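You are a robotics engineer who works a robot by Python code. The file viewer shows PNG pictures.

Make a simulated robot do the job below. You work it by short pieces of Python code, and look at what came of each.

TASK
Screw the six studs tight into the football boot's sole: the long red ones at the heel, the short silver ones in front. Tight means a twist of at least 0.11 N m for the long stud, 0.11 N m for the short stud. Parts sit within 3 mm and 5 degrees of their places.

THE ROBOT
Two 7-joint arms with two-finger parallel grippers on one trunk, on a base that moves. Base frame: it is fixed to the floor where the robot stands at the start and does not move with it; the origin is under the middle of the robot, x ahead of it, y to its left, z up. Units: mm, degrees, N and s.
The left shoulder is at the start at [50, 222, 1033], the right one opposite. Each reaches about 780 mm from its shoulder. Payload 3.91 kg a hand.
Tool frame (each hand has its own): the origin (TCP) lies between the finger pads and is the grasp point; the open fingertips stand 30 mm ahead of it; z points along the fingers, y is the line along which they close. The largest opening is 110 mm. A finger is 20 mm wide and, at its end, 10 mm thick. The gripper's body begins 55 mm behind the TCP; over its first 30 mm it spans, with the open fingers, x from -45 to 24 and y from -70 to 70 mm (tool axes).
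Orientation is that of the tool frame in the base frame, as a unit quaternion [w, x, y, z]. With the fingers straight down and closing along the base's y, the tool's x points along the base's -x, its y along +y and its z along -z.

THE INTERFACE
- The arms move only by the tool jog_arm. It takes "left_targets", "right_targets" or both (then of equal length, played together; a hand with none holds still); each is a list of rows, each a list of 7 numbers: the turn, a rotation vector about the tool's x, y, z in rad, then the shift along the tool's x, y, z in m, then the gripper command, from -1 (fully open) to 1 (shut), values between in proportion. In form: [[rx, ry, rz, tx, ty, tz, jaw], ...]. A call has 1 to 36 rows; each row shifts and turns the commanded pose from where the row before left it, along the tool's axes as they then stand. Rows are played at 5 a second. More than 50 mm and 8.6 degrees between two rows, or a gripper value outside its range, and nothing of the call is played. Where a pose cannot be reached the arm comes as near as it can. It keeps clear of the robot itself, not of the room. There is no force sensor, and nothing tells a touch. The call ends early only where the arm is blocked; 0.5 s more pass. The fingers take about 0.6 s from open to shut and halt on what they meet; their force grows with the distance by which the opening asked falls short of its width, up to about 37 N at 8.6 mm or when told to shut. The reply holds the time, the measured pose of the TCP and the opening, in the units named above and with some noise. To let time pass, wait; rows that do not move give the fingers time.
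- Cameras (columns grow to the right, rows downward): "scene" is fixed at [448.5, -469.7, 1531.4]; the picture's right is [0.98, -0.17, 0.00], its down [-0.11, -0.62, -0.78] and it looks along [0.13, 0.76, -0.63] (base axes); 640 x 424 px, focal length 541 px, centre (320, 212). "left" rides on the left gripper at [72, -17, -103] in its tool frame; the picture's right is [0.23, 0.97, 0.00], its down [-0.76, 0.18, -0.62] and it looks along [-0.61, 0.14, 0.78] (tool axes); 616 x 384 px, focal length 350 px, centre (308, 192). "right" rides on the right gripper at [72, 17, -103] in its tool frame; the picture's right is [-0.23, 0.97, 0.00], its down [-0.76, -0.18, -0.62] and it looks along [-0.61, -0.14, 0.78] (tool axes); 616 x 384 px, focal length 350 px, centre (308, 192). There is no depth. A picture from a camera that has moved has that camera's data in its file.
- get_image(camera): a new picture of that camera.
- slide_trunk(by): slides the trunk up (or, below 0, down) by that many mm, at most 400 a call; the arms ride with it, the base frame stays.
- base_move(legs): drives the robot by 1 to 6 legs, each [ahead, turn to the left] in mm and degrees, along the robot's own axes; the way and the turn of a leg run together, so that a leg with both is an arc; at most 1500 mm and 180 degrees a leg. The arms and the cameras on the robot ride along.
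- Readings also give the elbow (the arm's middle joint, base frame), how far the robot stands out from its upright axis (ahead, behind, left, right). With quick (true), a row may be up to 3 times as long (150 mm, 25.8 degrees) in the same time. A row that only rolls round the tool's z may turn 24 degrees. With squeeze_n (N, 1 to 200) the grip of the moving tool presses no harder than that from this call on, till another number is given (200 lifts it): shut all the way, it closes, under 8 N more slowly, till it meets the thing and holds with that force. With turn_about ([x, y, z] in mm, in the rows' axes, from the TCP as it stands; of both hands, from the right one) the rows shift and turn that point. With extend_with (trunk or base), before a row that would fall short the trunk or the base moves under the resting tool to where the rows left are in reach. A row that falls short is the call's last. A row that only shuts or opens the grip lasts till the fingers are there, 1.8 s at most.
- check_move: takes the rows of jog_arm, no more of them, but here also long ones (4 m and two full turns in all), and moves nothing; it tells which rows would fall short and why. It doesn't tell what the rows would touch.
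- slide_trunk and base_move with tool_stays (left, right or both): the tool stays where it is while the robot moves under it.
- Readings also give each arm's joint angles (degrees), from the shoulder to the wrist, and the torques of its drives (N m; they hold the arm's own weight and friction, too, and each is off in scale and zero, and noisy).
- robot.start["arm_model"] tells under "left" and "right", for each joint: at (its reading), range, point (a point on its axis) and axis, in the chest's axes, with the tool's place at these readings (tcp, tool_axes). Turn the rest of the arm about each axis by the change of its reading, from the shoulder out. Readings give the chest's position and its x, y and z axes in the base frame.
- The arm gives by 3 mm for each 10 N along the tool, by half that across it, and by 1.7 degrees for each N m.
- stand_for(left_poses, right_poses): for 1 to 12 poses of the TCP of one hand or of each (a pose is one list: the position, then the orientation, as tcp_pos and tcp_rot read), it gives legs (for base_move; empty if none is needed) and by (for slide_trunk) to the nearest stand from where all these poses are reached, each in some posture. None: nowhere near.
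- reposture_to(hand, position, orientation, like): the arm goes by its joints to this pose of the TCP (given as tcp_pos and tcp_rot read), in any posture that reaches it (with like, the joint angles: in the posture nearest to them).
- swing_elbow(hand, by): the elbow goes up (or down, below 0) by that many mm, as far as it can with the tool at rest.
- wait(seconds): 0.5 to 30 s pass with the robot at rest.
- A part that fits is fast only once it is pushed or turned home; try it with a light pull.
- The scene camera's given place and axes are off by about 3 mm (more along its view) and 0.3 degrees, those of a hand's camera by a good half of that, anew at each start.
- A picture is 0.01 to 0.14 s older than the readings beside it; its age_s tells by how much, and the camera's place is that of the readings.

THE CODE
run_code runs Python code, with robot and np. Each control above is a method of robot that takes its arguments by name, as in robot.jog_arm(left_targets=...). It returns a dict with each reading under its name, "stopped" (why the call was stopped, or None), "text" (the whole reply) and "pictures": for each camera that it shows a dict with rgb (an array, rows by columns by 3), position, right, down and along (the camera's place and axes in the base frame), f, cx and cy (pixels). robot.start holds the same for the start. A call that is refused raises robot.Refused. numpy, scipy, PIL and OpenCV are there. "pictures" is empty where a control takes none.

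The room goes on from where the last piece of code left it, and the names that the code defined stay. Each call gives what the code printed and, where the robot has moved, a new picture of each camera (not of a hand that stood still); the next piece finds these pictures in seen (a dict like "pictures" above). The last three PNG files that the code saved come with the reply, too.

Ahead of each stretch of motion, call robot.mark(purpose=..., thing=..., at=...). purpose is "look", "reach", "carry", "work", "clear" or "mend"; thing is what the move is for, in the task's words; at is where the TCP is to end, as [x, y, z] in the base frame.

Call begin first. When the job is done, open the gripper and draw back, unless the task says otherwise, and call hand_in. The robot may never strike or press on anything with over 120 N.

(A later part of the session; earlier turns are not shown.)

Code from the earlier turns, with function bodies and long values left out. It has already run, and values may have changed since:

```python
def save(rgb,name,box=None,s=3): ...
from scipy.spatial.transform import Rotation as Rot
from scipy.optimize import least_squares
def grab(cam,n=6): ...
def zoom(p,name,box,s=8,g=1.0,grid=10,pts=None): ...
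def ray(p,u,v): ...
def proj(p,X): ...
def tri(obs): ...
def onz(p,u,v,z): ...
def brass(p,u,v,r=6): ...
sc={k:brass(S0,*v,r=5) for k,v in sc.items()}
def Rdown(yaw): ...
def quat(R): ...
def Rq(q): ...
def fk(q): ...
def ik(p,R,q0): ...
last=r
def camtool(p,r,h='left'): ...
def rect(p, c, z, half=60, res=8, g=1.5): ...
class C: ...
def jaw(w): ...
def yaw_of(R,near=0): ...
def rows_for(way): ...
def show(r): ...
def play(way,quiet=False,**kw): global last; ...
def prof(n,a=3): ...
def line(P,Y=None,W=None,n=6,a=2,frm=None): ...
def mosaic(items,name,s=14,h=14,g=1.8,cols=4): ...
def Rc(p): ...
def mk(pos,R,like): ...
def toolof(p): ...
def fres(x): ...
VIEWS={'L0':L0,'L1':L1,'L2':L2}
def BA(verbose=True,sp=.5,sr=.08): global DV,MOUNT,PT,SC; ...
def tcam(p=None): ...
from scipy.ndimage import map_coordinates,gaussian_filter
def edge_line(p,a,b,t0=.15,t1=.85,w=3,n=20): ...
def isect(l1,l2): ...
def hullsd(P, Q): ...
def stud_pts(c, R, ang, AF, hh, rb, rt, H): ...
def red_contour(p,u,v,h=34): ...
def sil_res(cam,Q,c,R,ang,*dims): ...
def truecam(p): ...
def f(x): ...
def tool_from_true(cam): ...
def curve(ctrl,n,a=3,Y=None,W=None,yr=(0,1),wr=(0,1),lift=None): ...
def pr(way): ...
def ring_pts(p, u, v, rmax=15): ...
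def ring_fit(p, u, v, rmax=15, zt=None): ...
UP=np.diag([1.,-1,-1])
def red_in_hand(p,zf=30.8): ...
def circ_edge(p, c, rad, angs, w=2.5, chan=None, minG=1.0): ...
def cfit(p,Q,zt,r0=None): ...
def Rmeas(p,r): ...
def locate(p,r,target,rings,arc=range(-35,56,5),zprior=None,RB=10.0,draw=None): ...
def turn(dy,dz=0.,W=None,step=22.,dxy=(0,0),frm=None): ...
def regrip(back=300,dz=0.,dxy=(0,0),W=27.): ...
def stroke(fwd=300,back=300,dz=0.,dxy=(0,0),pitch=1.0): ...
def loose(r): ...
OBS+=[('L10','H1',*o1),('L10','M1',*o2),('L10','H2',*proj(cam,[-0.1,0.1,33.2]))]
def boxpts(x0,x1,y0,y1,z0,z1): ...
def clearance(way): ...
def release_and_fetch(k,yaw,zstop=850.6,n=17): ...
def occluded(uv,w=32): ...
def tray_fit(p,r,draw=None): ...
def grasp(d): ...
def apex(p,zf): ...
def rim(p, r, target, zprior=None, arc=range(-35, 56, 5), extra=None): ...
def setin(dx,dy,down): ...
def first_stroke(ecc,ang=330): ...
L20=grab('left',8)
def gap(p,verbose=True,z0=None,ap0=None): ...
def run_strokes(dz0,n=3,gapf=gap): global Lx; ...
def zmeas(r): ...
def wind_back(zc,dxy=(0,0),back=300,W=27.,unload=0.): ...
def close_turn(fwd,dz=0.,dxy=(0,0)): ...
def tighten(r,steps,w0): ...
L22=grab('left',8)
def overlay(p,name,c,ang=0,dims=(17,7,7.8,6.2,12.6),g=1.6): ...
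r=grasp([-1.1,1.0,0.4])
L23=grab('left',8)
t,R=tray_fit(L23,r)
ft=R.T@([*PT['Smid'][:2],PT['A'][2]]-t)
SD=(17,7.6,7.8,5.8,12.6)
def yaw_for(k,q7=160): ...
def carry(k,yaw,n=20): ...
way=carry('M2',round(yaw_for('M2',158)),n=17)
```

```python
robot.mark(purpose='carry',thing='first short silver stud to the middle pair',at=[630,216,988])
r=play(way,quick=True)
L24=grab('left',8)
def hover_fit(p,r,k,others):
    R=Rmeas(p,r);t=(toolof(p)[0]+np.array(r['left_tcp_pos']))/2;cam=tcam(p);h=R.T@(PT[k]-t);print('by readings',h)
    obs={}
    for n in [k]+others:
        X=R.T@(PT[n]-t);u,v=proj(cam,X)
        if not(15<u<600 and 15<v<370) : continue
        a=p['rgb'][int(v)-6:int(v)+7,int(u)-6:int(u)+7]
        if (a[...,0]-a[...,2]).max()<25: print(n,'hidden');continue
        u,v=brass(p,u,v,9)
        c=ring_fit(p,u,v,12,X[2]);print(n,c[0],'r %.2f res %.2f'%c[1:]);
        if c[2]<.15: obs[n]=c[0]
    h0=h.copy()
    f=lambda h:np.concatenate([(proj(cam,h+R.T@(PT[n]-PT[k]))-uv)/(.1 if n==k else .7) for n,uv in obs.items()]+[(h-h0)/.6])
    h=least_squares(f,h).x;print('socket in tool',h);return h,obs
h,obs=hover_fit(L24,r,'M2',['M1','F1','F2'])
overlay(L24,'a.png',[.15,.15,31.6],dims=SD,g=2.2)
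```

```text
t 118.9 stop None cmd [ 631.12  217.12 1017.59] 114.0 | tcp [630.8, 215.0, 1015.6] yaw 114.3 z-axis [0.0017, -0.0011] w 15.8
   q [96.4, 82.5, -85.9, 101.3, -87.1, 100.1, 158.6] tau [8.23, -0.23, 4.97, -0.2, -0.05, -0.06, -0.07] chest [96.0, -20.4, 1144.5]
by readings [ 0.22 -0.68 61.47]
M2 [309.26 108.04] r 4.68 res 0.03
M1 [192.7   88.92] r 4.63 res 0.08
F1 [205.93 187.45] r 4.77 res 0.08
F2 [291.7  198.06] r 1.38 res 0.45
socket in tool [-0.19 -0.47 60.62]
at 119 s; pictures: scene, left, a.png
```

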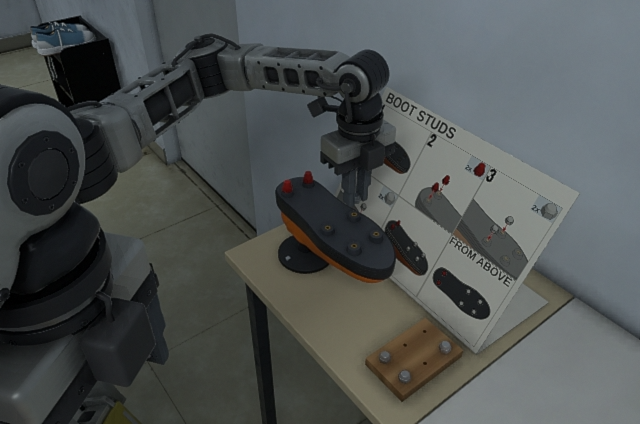

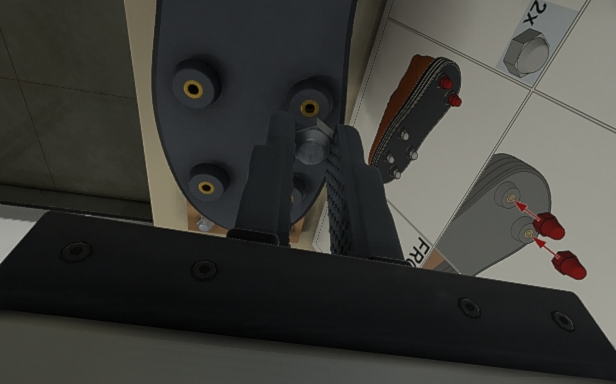

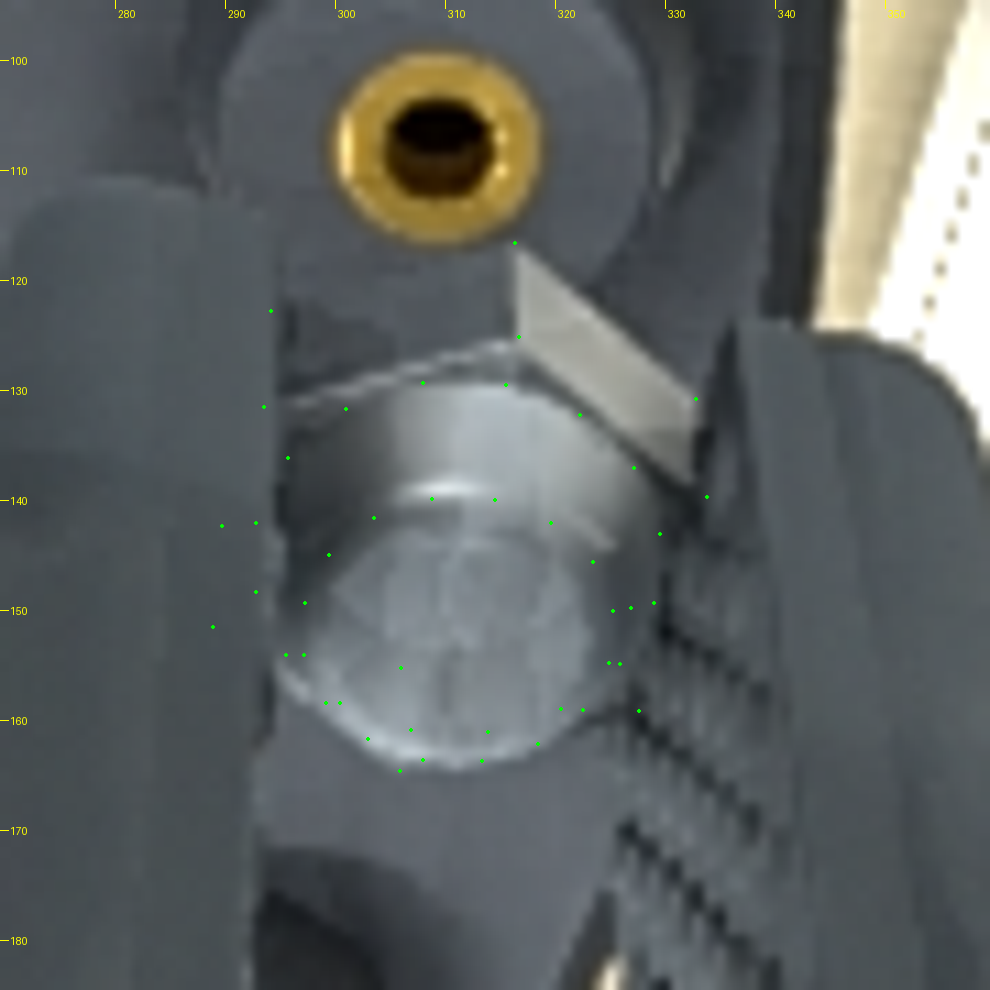

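```python
VIEWS['L24']=L24;OBS+=[('L24',k,*v) for k,v in obs.items()]
cs=BA(verbose=False,sp=.7,sr=.12);print(MOUNT);print({k:PT[k] for k in sc})
h,obs=hover_fit(L24,last,'M2',['M1','F1'])
STUD=np.array([.15,.15,31.6])
d=Rdown(C.yaw)@(h-STUD-[0,0,7.3]);print(d)
r=play(line(C.p+d,Y=120,n=4,a=1))
L25=grab('left',8)
h=locate(L25,r,'M2',['M1','F1'],draw='b.png');rim(L25,r,'M2',h[2])
```

```text
[ 2.33 -1.27  0.2  -0.02 -0.15  0.05  9.68  0.9  30.01]
{'H1': array([528.07, 304.56, 953.26]), 'H2': array([568.85, 325.91, 953.27]), 'M1': array([579.78, 190.01, 953.24]), 'M2': array([630.68, 216.47, 953.24]), 'F1': array([613.02, 139.3 , 953.29]), 'F2': array([654.99, 161.45, 953.26])}
by readings [ 0.4  -0.21 61.63]
M2 [309.29 108.04] r 4.68 res 0.04
M1 [192.76  88.94] r 4.63 res 0.08
F1 [205.93 187.45] r 4.77 res 0.08
socket in tool [-0.39 -0.4  61.05]
[ -0.28  -0.71 -22.15]
t 119.9 stop None cmd [630.84 216.4  995.44] 120.0 | tcp [631.8, 214.4, 994.3] yaw 120.0 z-axis [0.001, 0.0017] w 15.8
   q [93.9, 83.0, -87.1, 102.0, -88.2, 96.5, 164.3] tau [8.11, 1.11, 5.2, 0.14, -0.08, -0.14, 0.02] chest [96.0, -20.4, 1144.5]
socket in tool [ 0.76 -0.12 38.96] by readings [ 1.66  0.19 39.84] n [48, 48, 19] res 0.39
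by readings [ 1.66  0.19 39.84]
by rim [ 0.82 -0.08 38.96] n 19 res 0.03
at 120 s; pictures: scene, left, b.png
```

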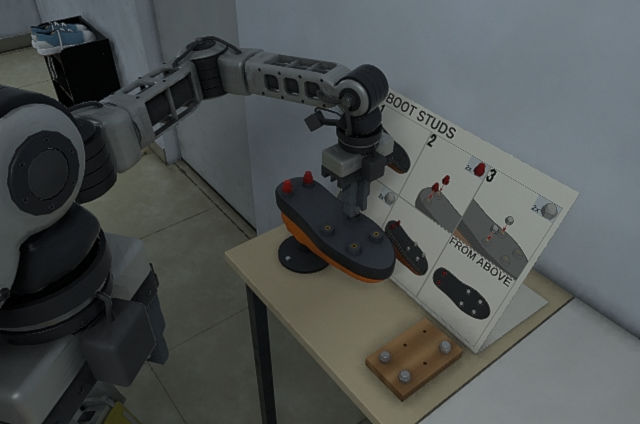

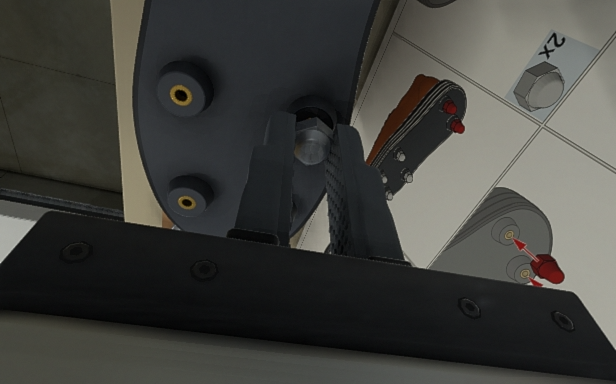

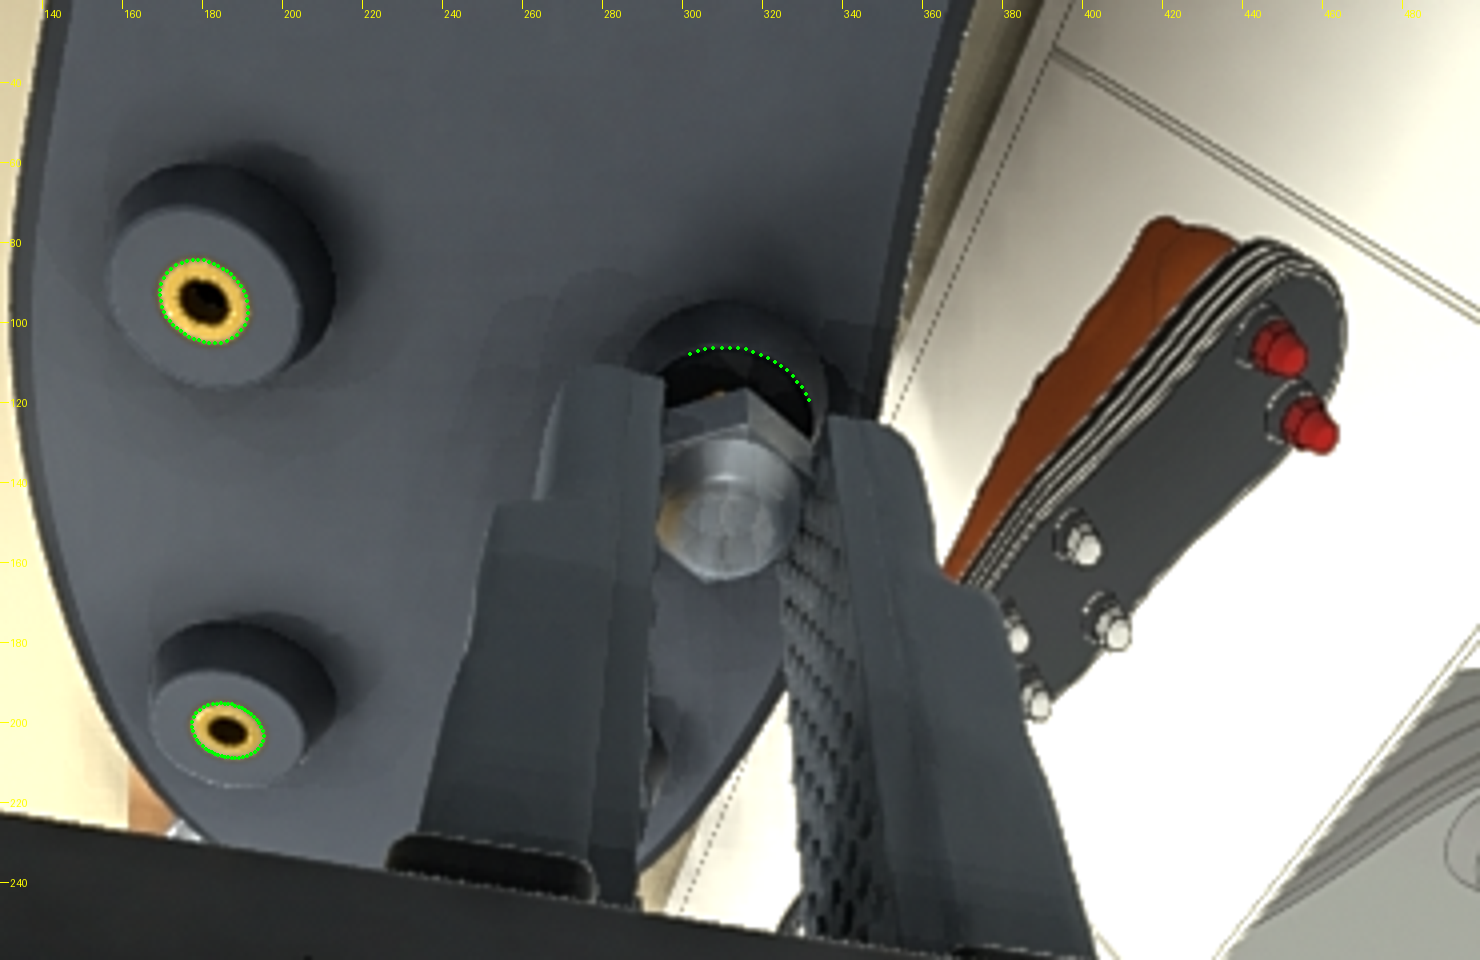

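```python
robot.mark(purpose='work',thing='screw in the first short stud',at=[630.7,216.5,986])
r=setin(0.55,-0.25,5.7)
L26=grab('left',8)
h=locate(L26,r,'M2',['M1','F1']);gap(L26,ap0=(316.3,116.6))
zoom(L26,'a.png',(255,90,385,210),8,2.1)
```

```text
t 121.1 stop None cmd [630.35 216.76 989.74] 120.0 | tcp [630.7, 215.5, 988.6] yaw 120.1 z-axis [0.0017, -0.001] w 15.8
   q [93.4, 83.2, -87.3, 102.2, -88.4, 95.8, 164.4] tau [6.37, 0.58, 3.92, 0.05, 0.02, -0.31, -0.05] chest [95.7, -20.5, 1144.6]
socket in tool [ 0.34  0.15 34.85] by readings [ 0.9   1.   34.82] n [48, 48, 19] res 0.40
apex [316.29 116.22] centre [ 0.68 -0.02] gap 3.50 contrast 16.6
at 121 s; pictures: scene, left, a.png
```

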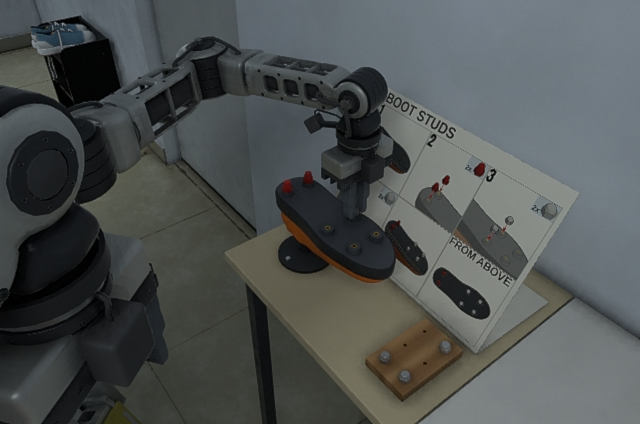

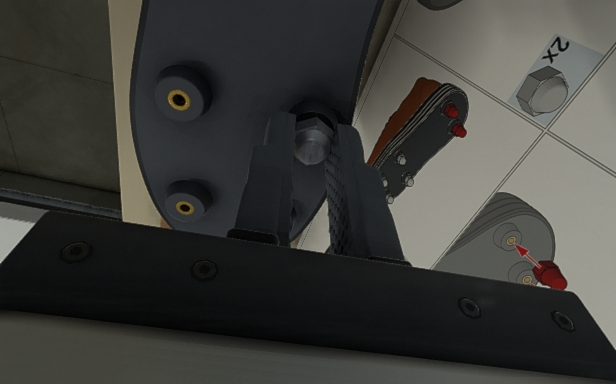

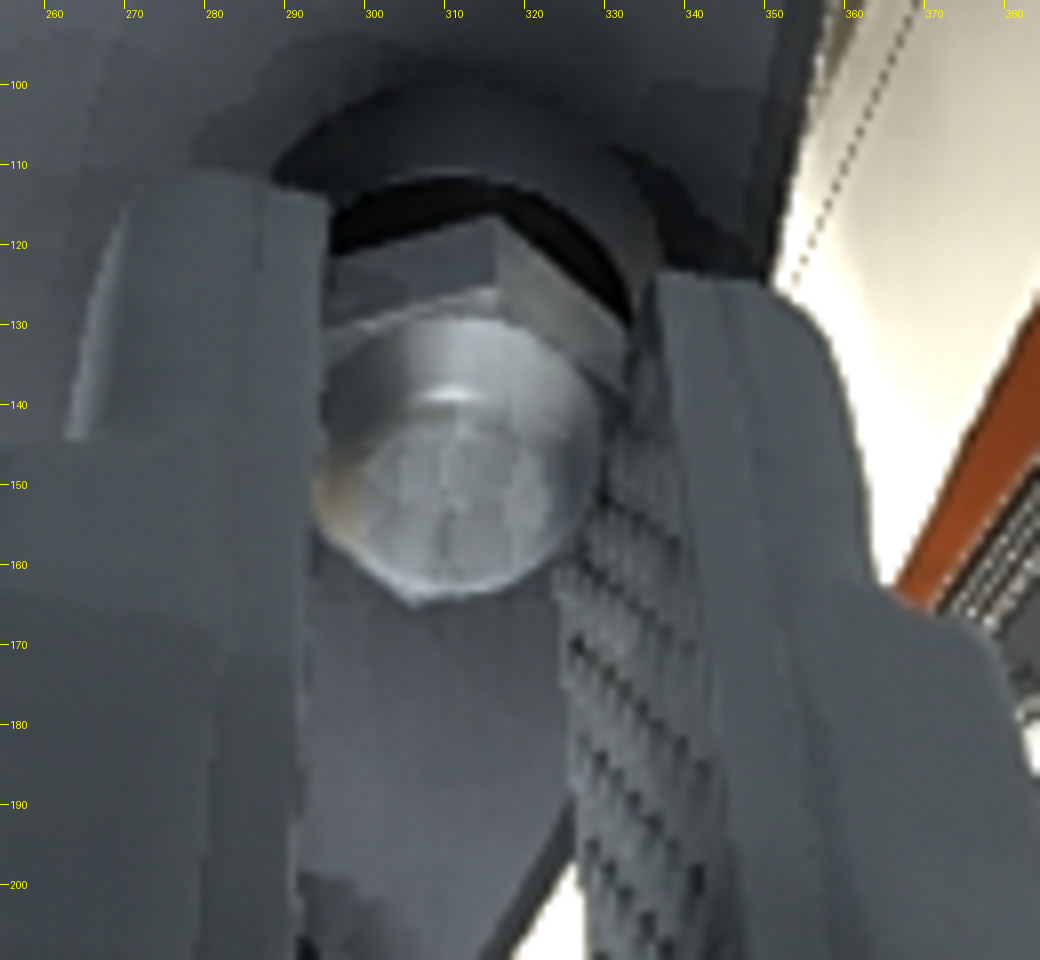

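```python
def find_apex(p):
    g=p['rgb'].max(2);best=(-1e9,None);t=np.linspace(.15,.8,10)[:,None]
    E=[]
    for d in(np.array([-18.5,5.3]),np.array([16.3,12.4])):
        n=np.array([-d[1],d[0]])/np.linalg.norm(d);n*=np.sign(n[1]);E.append((t*d,n))
    U,V=np.meshgrid(np.arange(311,321,.25),np.arange(111.5,122.5,.25));A=np.stack([U,V],-1)[:,:,None,:];S=0
    lg=np.log(g+6)
    for o,n in E:
        a=A+o+n*.7;b=A+o-n*.7
        S=S+(map_coordinates(lg,[a[...,1],a[...,0]],order=1)-map_coordinates(lg,[b[...,1],b[...,0]],order=1)).mean(-1)
    i=np.unravel_index(np.argmax(S),S.shape);return U[i],V[i]
def gap2(p): return gap(p,ap0=find_apex(p))
gap2(L26);gap2(L20)
r=play(first_stroke((0.2,0.1)),quick=True)
Lx=grab('left',8);gap2(Lx)
zoom(Lx,'a.png',(255,90,385,210),8,2.1)
```

```text
apex [316.26 116.21] centre [ 0.68 -0.03] gap 3.50 contrast 16.5
apex [315.34 120.58] centre [-1.36  0.07] gap 2.60 contrast 15.1
t 124.7 stop None cmd [630.46 216.79 989.01] -210.0 | tcp [630.9, 215.3, 988.6] yaw -210.0 z-axis [0.0028, -0.0049] w 15.8
   q [87.0, 83.4, -80.9, 102.2, -88.9, 95.7, -165.9] tau [7.06, 1.5, 4.54, 0.02, 0.05, -0.11, -0.02] chest [98.2, -21.2, 1148.2]
apex [316.23 116.31] centre [ 0.63 -0.04] gap 2.70 contrast 14.2
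at 125 s; pictures: scene, left, a.png
```

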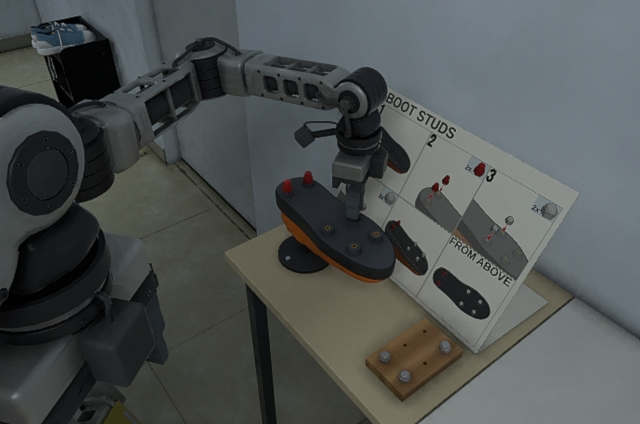

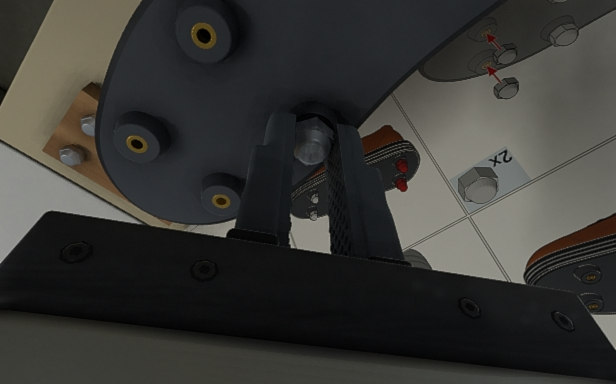

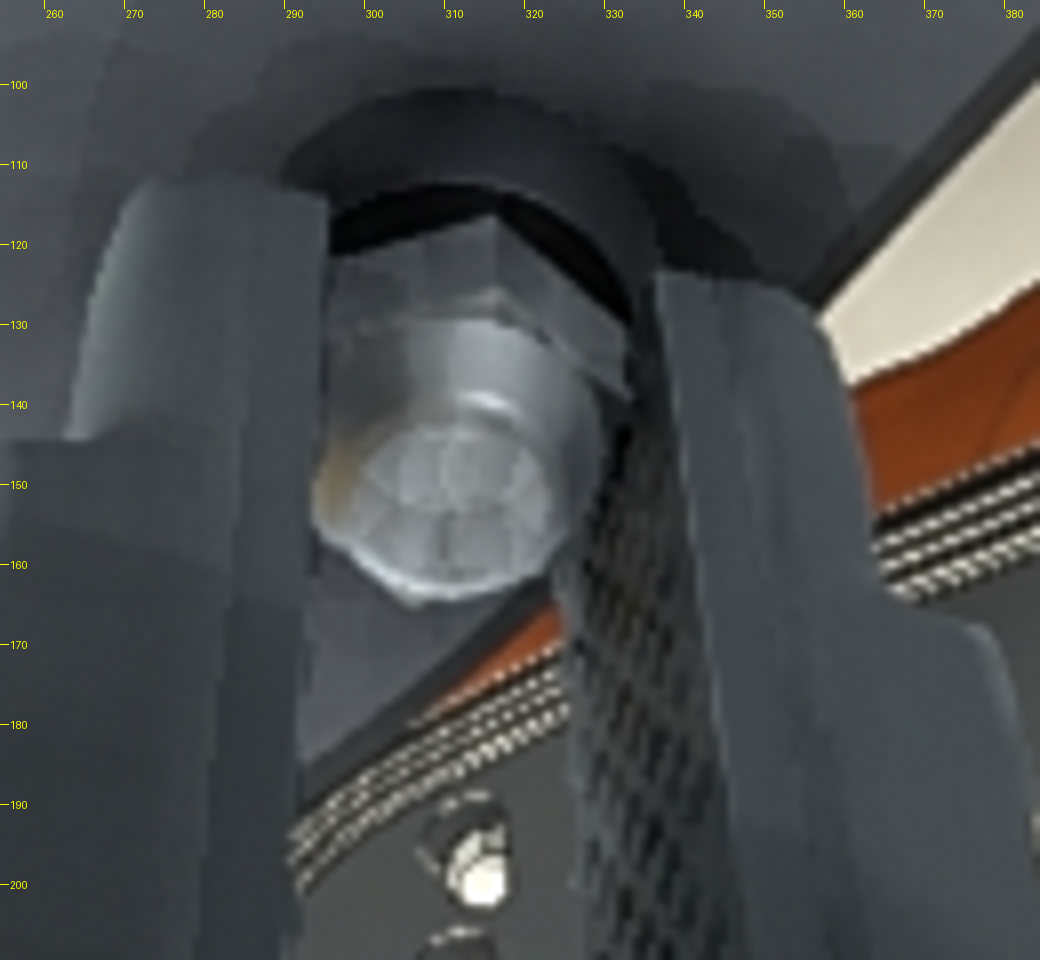

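```python
def finish_stud(k,w0=15.9):
    global Lx
    dxy=(C.axis-C.p)[:2];zb=PT[k][2]+30
    for i,g in enumerate((2.5,1.85,1.2,0.5)):
        tz=zb+3.2+g*.65
        r,z=wind_back(tz+1.3,dxy=dxy if i==0 else (0,0))
        if r['stopped']: return r
        Lx=grab('left',4);ap=find_apex(Lx);c=onz(tcam(),*ap,z-PT[k][2]-g)-[9.81,0,0];print('   stud in tool',c)
        dz=tz-z if abs(tz-z)>1.0 else 0.
        dy=float(np.clip(c[1]-.1,-1.5,1.5)) if abs(c[1]-.1)>.9 else 0.
        r=close_turn(300 if i<3 else 190,dz*.9,(0,dy*.8))
        Lx=grab('left',6);gap2(Lx)
        if r['stopped'] or r['left_grip_width']>17: return r
        if i<3 and r['left_joint torques'][6]<-.2: return r
    return tighten(r,[25,15,15,15,15],w0)
r=finish_stud('M2')
Lx=grab('left',6)
zoom(Lx,'a.png',(255,90,385,210),8,2.1)
```

```text
t 128.4 stop None cmd [630.33 216.98 989.36] 90.0 | tcp [630.0, 215.6, 988.6] yaw 90.3 z-axis [-0.0014, -0.0014] w 26.7
   q [82.7, 83.0, -76.3, 101.9, -89.4, 96.5, 134.2] tau [8.2, 2.1, 5.01, -0.27, 0.07, 0.03, -0.04] chest [98.2, -21.1, 1148.3]
   z true 987.3
   stud in tool [-0.91 -0.6  31.55]
t 132.2 stop None cmd [630.33 216.98 988.7 ] -210.0 | tcp [630.5, 215.4, 986.8] yaw -210.0 z-axis [-0.0005, -0.0019] w 15.8
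   q [78.4, 83.2, -72.5, 102.4, -90.0, 96.0, -165.8] tau [8.22, 2.86, 4.86, -0.23, 0.03, 0.02, -0.08] chest [96.7, -21.1, 1151.6]
apex [316.   118.73] centre [-0.47  0.14] gap 2.00 contrast 13.6
t 136.0 stop None cmd [630.33 216.98 988.94] 90.0 | tcp [629.8, 214.9, 985.6] yaw 90.1 z-axis [0.0, -0.0028] w 27.1
   q [70.2, 82.8, -64.2, 102.5, -91.0, 96.4, 134.3] tau [7.93, 4.84, 4.97, 0.07, -0.04, -0.08, 0.04] chest [96.6, -20.0, 1152.5]
   z true 984.8
   stud in tool [ 0.4  -0.09 29.7 ]
t 140.0 stop None cmd [630.33 216.98 990.84] -210.0 | tcp [629.2, 216.2, 988.3] yaw -209.9 z-axis [-0.0019, 0.0005] w 15.8
   q [65.8, 82.4, -59.4, 102.3, -91.6, 97.2, -165.8] tau [8.92, 4.69, 5.96, -0.61, -0.43, -0.6, -0.07] chest [97.2, -21.3, 1155.2]
apex [315.91 117.62] centre [ 0.02 -0.02] gap 1.30 contrast 13.3
t 143.7 stop None cmd [630.33 216.98 988.52] 90.0 | tcp [630.2, 215.3, 984.3] yaw 90.3 z-axis [0.0057, 0.0] w 26.7
   q [66.8, 82.6, -60.8, 102.5, -91.7, 96.4, 134.4] tau [7.74, 5.22, 5.22, -0.04, 0.07, -0.02, -0.06] chest [97.4, -21.4, 1154.9]
   z true 984.4
   stud in tool [-0.41 -0.96 29.96]
t 147.6 stop None cmd [629.48 216.98 990.39] -210.0 | tcp [629.7, 215.2, 987.4] yaw -210.0 z-axis [0.0014, -0.0024] w 16.0
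   q [64.5, 82.6, -58.1, 102.5, -91.6, 97.0, -166.1] tau [7.34, 5.56, 4.71, 0.41, 0.33, 0.36, -0.03] chest [97.0, -21.2, 1155.1]
apex [316.04 117.44] centre [0.11 0.01] gap 0.70 contrast 13.4
t 151.2 stop None cmd [629.48 216.98 988.06] 90.0 | tcp [628.9, 215.5, 984.8] yaw 90.6 z-axis [-0.0014, 0.0042] w 26.6
   q [69.6, 82.8, -64.0, 102.6, -91.3, 96.4, 134.8] tau [7.7, 4.52, 5.24, -0.07, -0.09, 0.02, -0.01] chest [97.5, -21.0, 1154.8]
   z true 984.3
   stud in tool [-0.84  0.98 30.53]
t 154.3 stop None cmd [629.48 216.98 989.89] -100.0 | tcp [629.8, 215.7, 985.4] yaw -99.7 z-axis [-0.0005, -0.0056] w 15.5
   q [64.7, 82.7, -58.2, 102.6, -91.6, 97.0, -55.5] tau [8.37, 5.9, 5.46, 0.34, 0.28, 0.33, -0.16] chest [98.0, -21.5, 1154.4]
apex [315.05 116.86] centre [ 0.28 -0.46] gap -0.30 contrast 7.0
t 155.0 stop None cmd [629.48 216.98 989.89] -125.0 | tcp [629.6, 215.3, 985.4] yaw -123.9 z-axis [0.0036, -0.0026] w 15.9
   q [64.1, 82.7, -57.5, 102.7, -91.6, 96.9, -79.7] tau [8.34, 5.86, 5.5, 1.63, 0.44, 0.18, -0.56] chest [97.8, -21.4, 1154.5]
extra 25
at 155 s; pictures: scene, left, a.png
```

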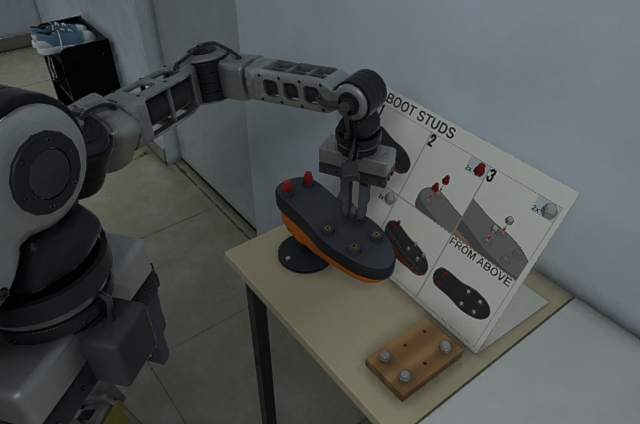

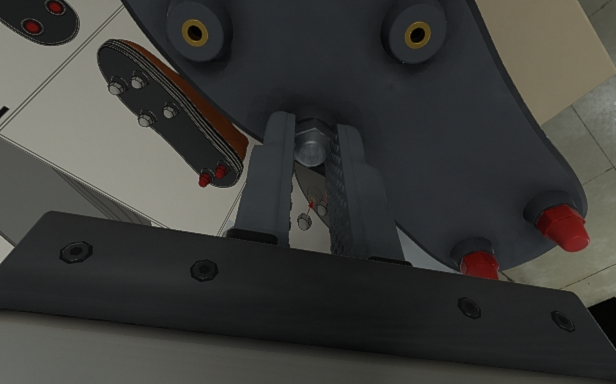

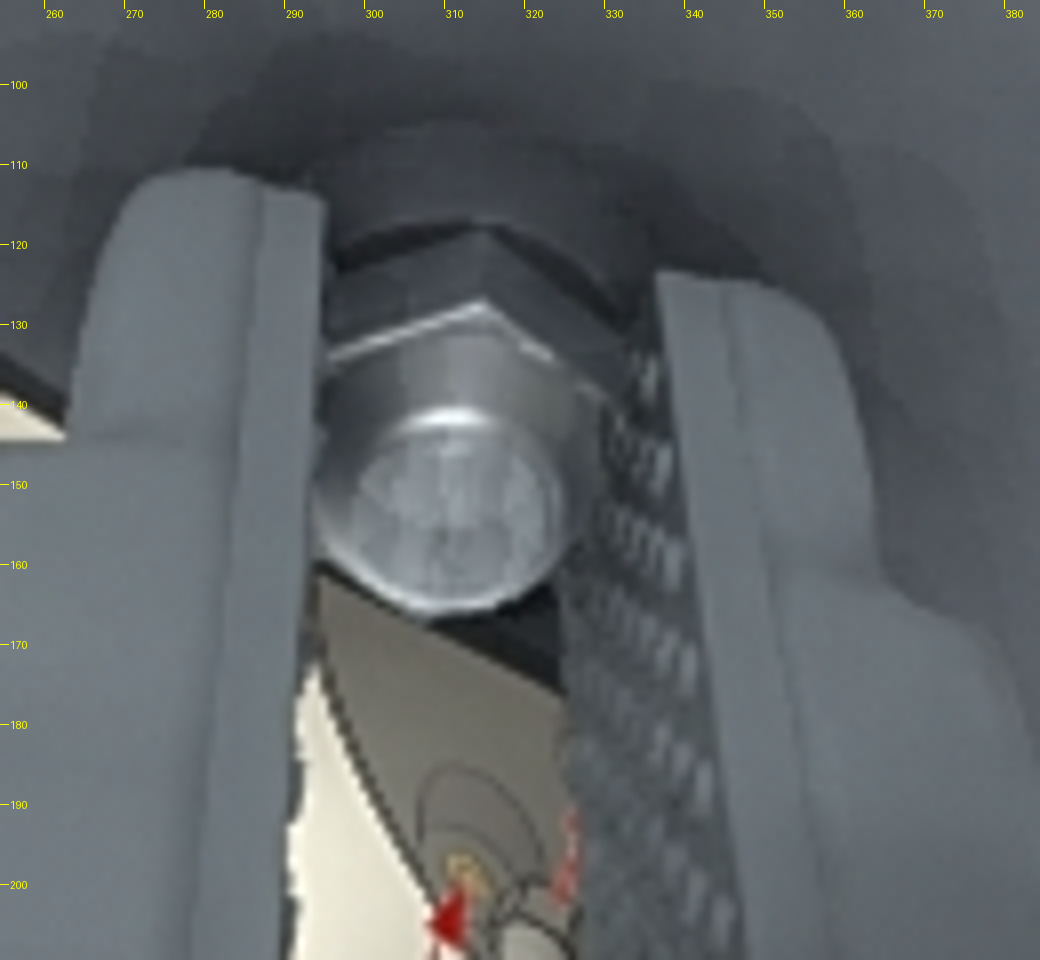

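```python
print(last['left_elbow'])
OFF=np.array([0.,1.6,3.5])
def release_and_fetch(k,yaw,zstop=852.5,n=17,top=1030):
    T=np.r_[PT[k][:2],0]+np.array([-0.6,1.3,zstop]);p=C.p.copy()
    way=[(p,C.yaw,30.)];w0=C.w;C.w=30.;hor=T[:2]-p[:2]
    way+=curve([[*p[:2],1012],[*p[:2],top],[*(p[:2]+hor*.5),top],[*T[:2],top],[*T[:2],960],[*T[:2],900],T],n=n,a=4,Y=yaw,W=32.,yr=(.15,.7))
    C.w=w0;return way
way=release_and_fetch('Snl',-93,n=16);pr(way);print(clearance(way))
```

```text
[412.8, 399.7, 1137.4]
[629.5 217.  989.9] -125.0 30.0 | step 0.0 0.0
[629.5 217.  994.2] -125.0 30.1 | step 4.3 0.0
[ 629.5  216.6 1005.5] -125.0 30.2 | step 11.4 0.0
[ 629.9  209.3 1021.7] -123.7 30.4 | step 17.8 1.3
[ 631.2  184.8 1028.2] -120.7 30.5 | step 25.3 3.0
[ 633.   152.2 1029.8] -116.9 30.6 | step 32.7 3.8
[ 634.7  119.6 1030. ] -112.6 30.8 | step 32.7 4.3
[ 636.5   86.9 1029.6] -108.1 30.9 | step 32.7 4.5
[ 638.2   54.6 1025.9] -103.6 31.0 | step 32.6 4.5
[ 639.6   27.7 1009. ] -99.5 31.1 | step 31.8 4.1
[640.   20.2 977.5] -96.0 31.2 | step 32.4 3.5
[640.1  19.9 944.9] -93.4 31.4 | step 32.7 2.6
[640.1  19.9 912.2] -93.0 31.5 | step 32.7 0.4
[640.1  19.9 886.6] -93.0 31.6 | step 25.6 0.0
[640.1  19.9 868.1] -93.0 31.8 | step 18.5 0.0
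[640.1  19.9 856.8] -93.0 31.9 | step 11.4 0.0
[640.1  19.9 852.5] -93.0 32.0 | step 4.3 0.0
[(-5, 107), (0, 109), (11, 115), (99, 126), (99, 137), (99, 148), (99, 159), (99, 169), (99, 177), (67, 177), (63, 163), (64, 145), (29, 128), (29, 115), (29, 105), (29, 99), (29, 97)]
at 155 s; pictures: none, as the robot has not moved
```

```python
robot.mark(purpose='reach',thing='second short silver stud',at=[640.6,18.5,847])
r=play(way,quick=True)
def silver_in_tray(k,r):
    global Lx
    Lx=grab('left',8);t,R=tray_fit(Lx,r,'b.png');ft=R.T@([*PT[k][:2],PT['A'][2]]-t);print('foot in tool',ft)
    overlay(Lx,'a.png',ft,dims=SD,g=1.8);return ft
ft=silver_in_tray('Snl',r)
```

```text
t 159.1 stop None cmd [640.06  19.89 852.5 ] -93.0 | tcp [641.5, 19.7, 848.7] yaw -93.0 z-axis [0.0, 0.0] w 31.1
   q [64.8, 49.1, -75.1, 90.0, -106.3, 85.6, -28.5] tau [13.61, 3.37, 4.94, 1.6, -0.02, -0.12, -0.01] chest [96.9, -21.0, 1151.1]
tool by tray [641.86  20.27 847.01] by readings [641.1   19.64 848.45] cmd-true [-1.8  -0.38  5.49] n 38
foot in tool [ 1.78  1.12 31.3 ]
at 159 s; pictures: scene, left, b.png, a.png
```

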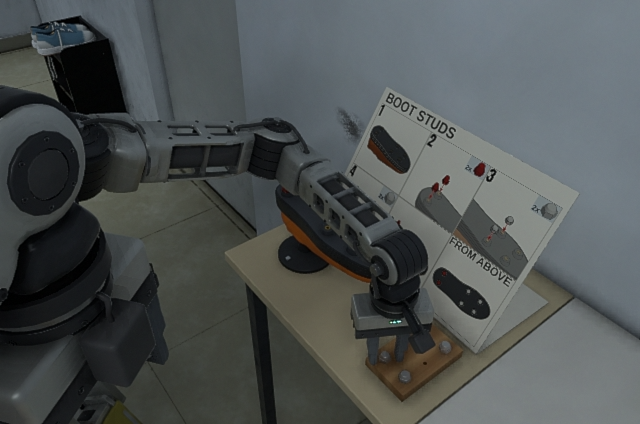

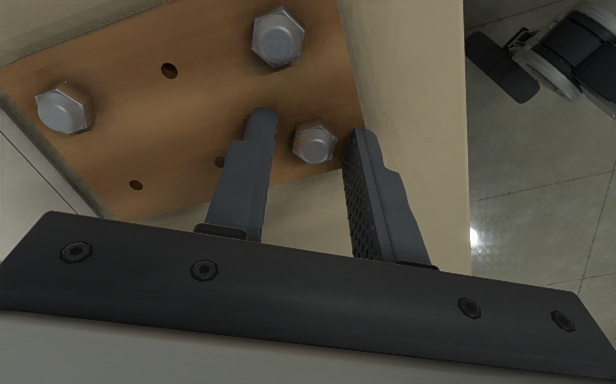

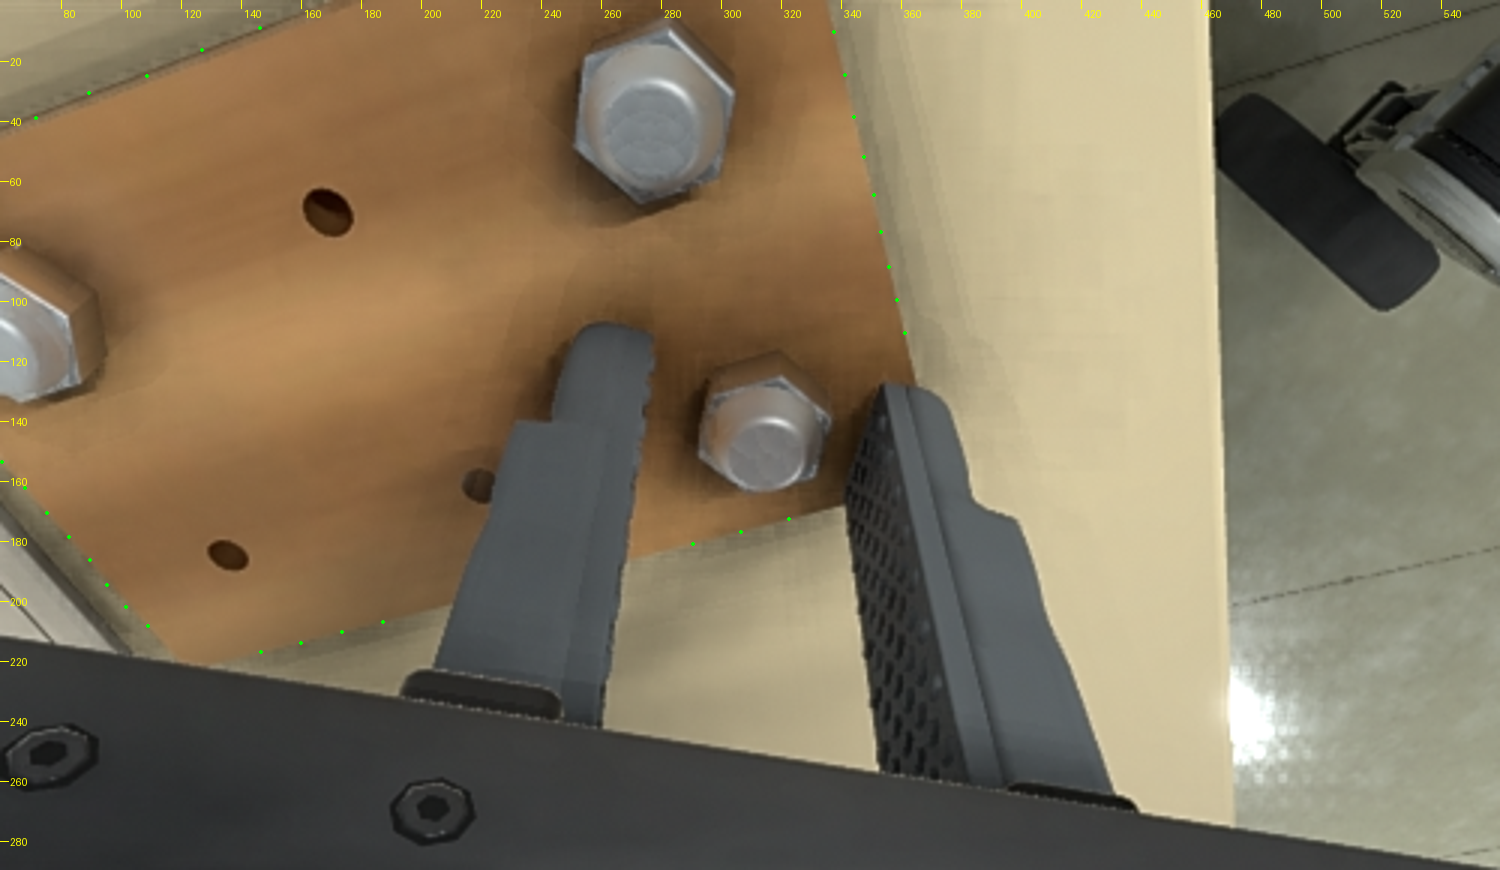

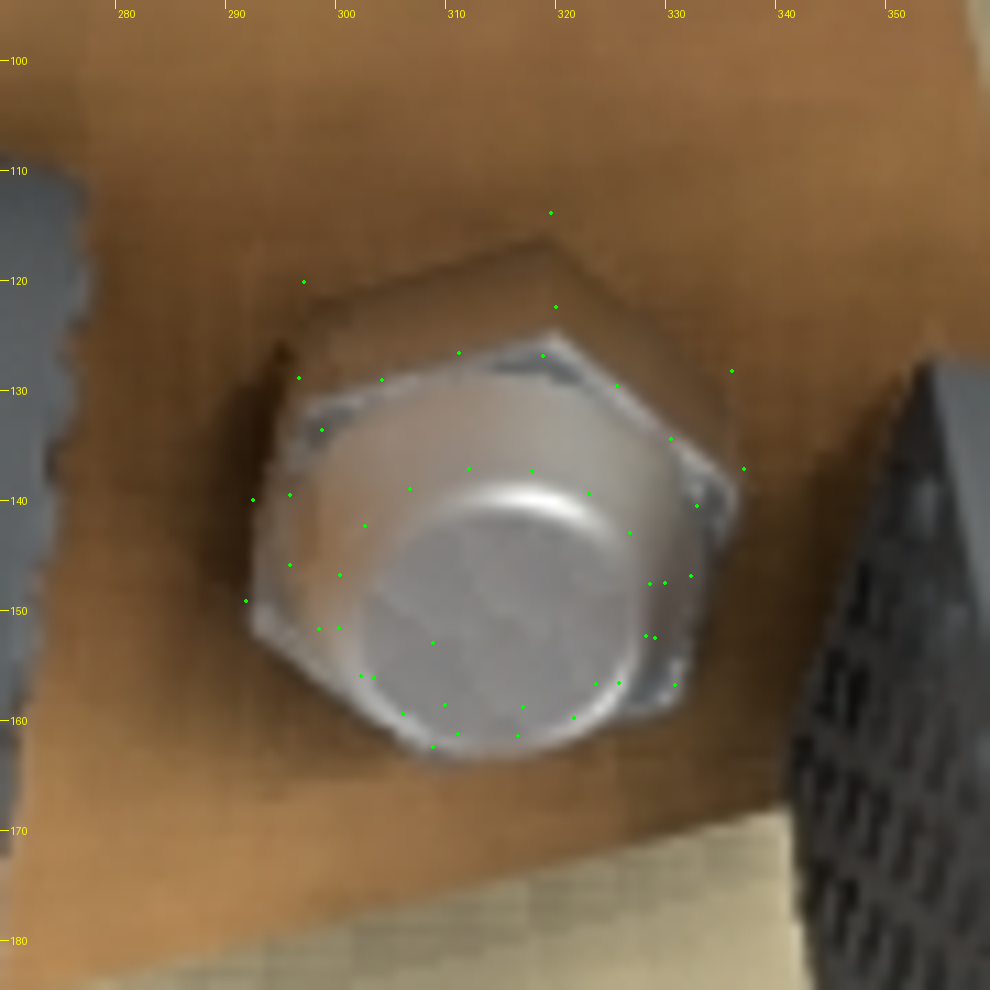

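```python
r=grasp([0.7,0.9,0.0])
Lx=grab('left',8);t,R=tray_fit(Lx,r);ft=R.T@([*PT['Snl'][:2],PT['A'][2]]-t);print('foot in tool',ft)
overlay(Lx,'a.png',ft+[-1.0,0,0],dims=SD,g=1.9);L27=Lx
def carry(k,yaw,n=20,off=(0.,1.0,4.0)):
    p=C.p.copy();tgt=PT[k]+[0,0,63]+np.array(off);hor=tgt[:2]-p[:2]
    return curve([p+[0,0,60],p+[0,0,165],[*(p[:2]+hor*.3),1036],[*(p[:2]+hor*.85),1034],tgt],n=n,a=4,Y=yaw,yr=(.28,1))
way=carry('M1',104,n=18);pr(way);print(clearance(way));print(robot.check_move(left_targets=rows_for(way))['text'])
```

```text
t 160.2 stop None cmd [639.12  19.24 852.5 ] -93.0 | tcp [640.2, 19.2, 848.8] yaw -93.0 z-axis [0.0015, 0.0014] w 15.8
   q [64.8, 49.1, -75.1, 90.2, -106.4, 85.6, -28.2] tau [13.02, 3.32, 4.88, 1.41, 0.01, -0.13, -0.02] chest [96.9, -20.9, 1151.1]
tool by tray [640.56  19.71 846.98] by readings [640.    19.6  848.13] cmd-true [-1.44 -0.48  5.52] n 37
foot in tool [ 1.18 -0.13 31.28]
[639.1  19.2 855.7] -93.0 0.0 | step 3.2 0.0
[639.1  19.2 864.2] -93.0 0.0 | step 8.5 0.0
[639.1  19.3 878. ] -93.0 0.0 | step 13.8 0.0
[639.1  19.4 897.2] -93.0 0.0 | step 19.1 0.0
[638.9  19.8 921.6] -93.0 0.0 | step 24.5 0.0
[638.5  20.9 946.1] -84.2 0.0 | step 24.5 8.8
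[637.8  23.1 970.4] -72.0 0.0 | step 24.5 12.1
[636.2  27.8 994.3] -57.4 0.0 | step 24.4 14.6
[ 632.4   38.6 1015.7] -40.9 0.0 | step 24.3 16.5
[ 625.6   58.3 1027.9] -23.1 0.0 | step 24.2 17.9
[ 617.7   81.1 1032. ] -4.4 0.0 | step 24.4 18.7
[ 609.8  104.2 1033.4] 14.6 0.0 | step 24.5 19.0
[ 601.8  127.3 1033.3] 33.3 0.0 | step 24.5 18.7
[ 593.8  150.3 1031.4] 51.2 0.0 | step 24.5 17.9
[ 587.7  168.2 1028.3] 67.8 0.0 | step 19.1 16.6
[ 583.3  180.8 1024.7] 82.5 0.0 | step 13.8 14.7
[ 580.7  188.3 1021.6] 94.7 0.0 | step 8.5 12.2
[ 579.8  191.  1020.2] 104.0 0.0 | step 3.2 9.3
[(29, 99), (29, 104), (29, 111), (29, 121), (50, 134), (62, 146), (55, 159), (43, 171), (99, 181), (99, 186), (99, 181), (99, 178), (99, 181), (99, 182), (99, 174), (99, 168), (99, 164), (99, 163)]
every row is in reach
at 160 s; pictures: scene, left, a.png
```

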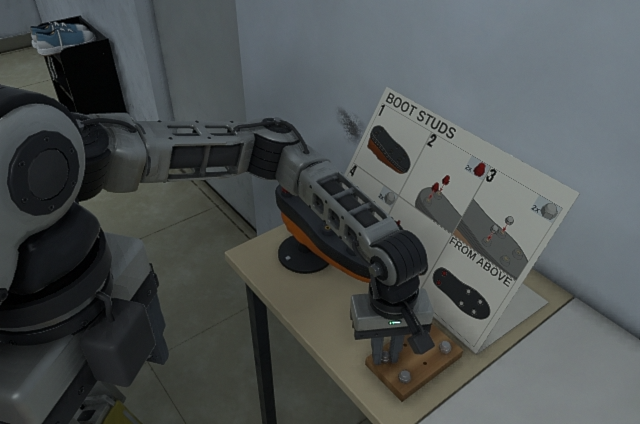

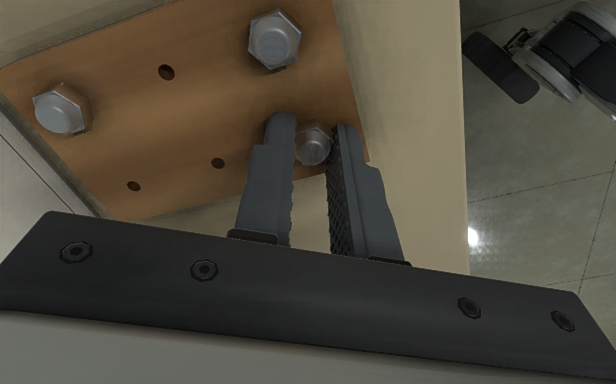

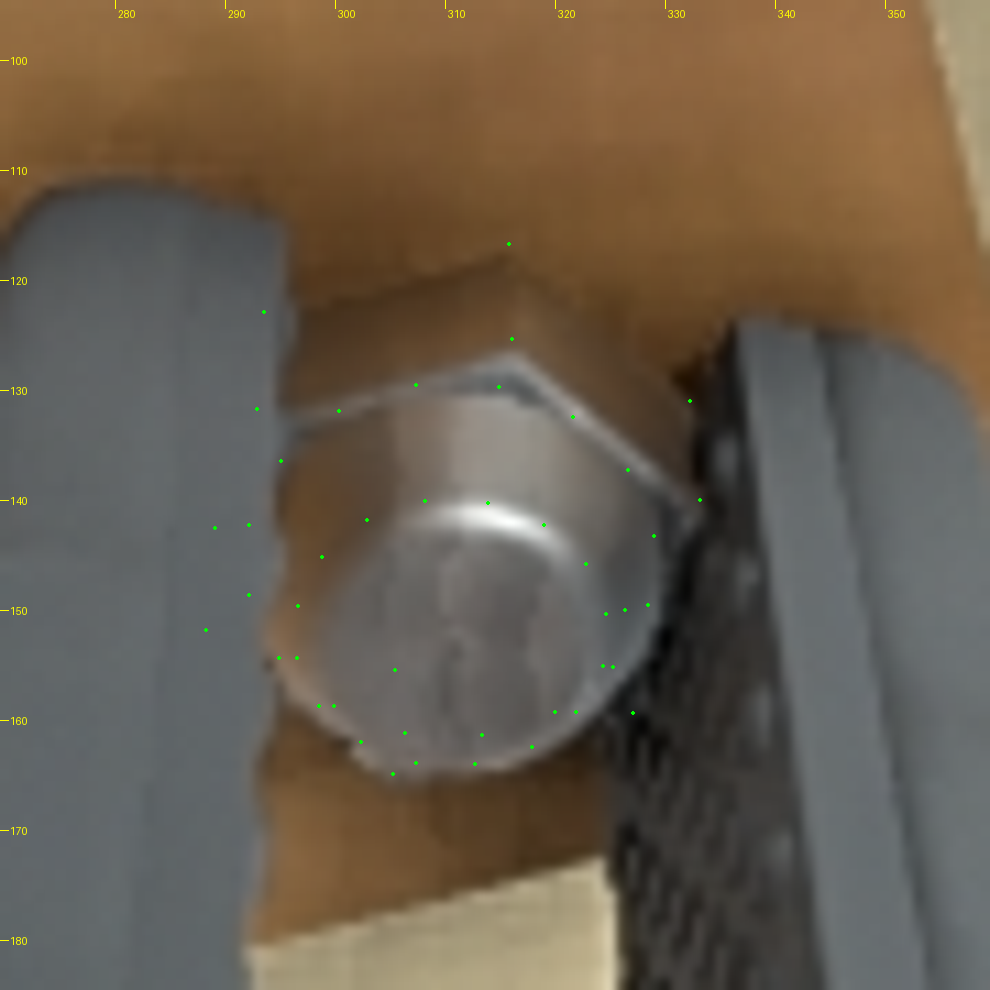

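```python
robot.mark(purpose='carry',thing='second short silver stud to the middle pair',at=[580,190,988])
r=play(way,quick=True)
L28=grab('left',8)
h,obs=hover_fit(L28,r,'M1',['F1','F2'])
STUD=np.array([-.25,.1,31.4])
overlay(L28,'a.png',STUD,dims=SD,g=2.2)
```

```text
t 164.2 stop None cmd [ 579.78  191.01 1020.24] 104.0 | tcp [581.1, 188.5, 1016.7] yaw 104.4 z-axis [0.0044, -0.0009] w 15.8
   q [76.3, 85.7, -64.7, 114.9, -86.1, 100.8, 159.0] tau [6.89, 3.82, 4.7, 0.11, 0.03, -0.15, -0.03] chest [96.9, -20.9, 1151.2]
by readings [ 0.79 -0.88 61.9 ]
M1 [308.16 106.95] r 4.65 res 0.04
F1 [317.93 198.59] r 4.78 res 0.05
F2 [394.98 198.35] r 4.71 res 0.05
socket in tool [-0.28 -1.01 61.77]
at 164 s; pictures: scene, left, a.png
```

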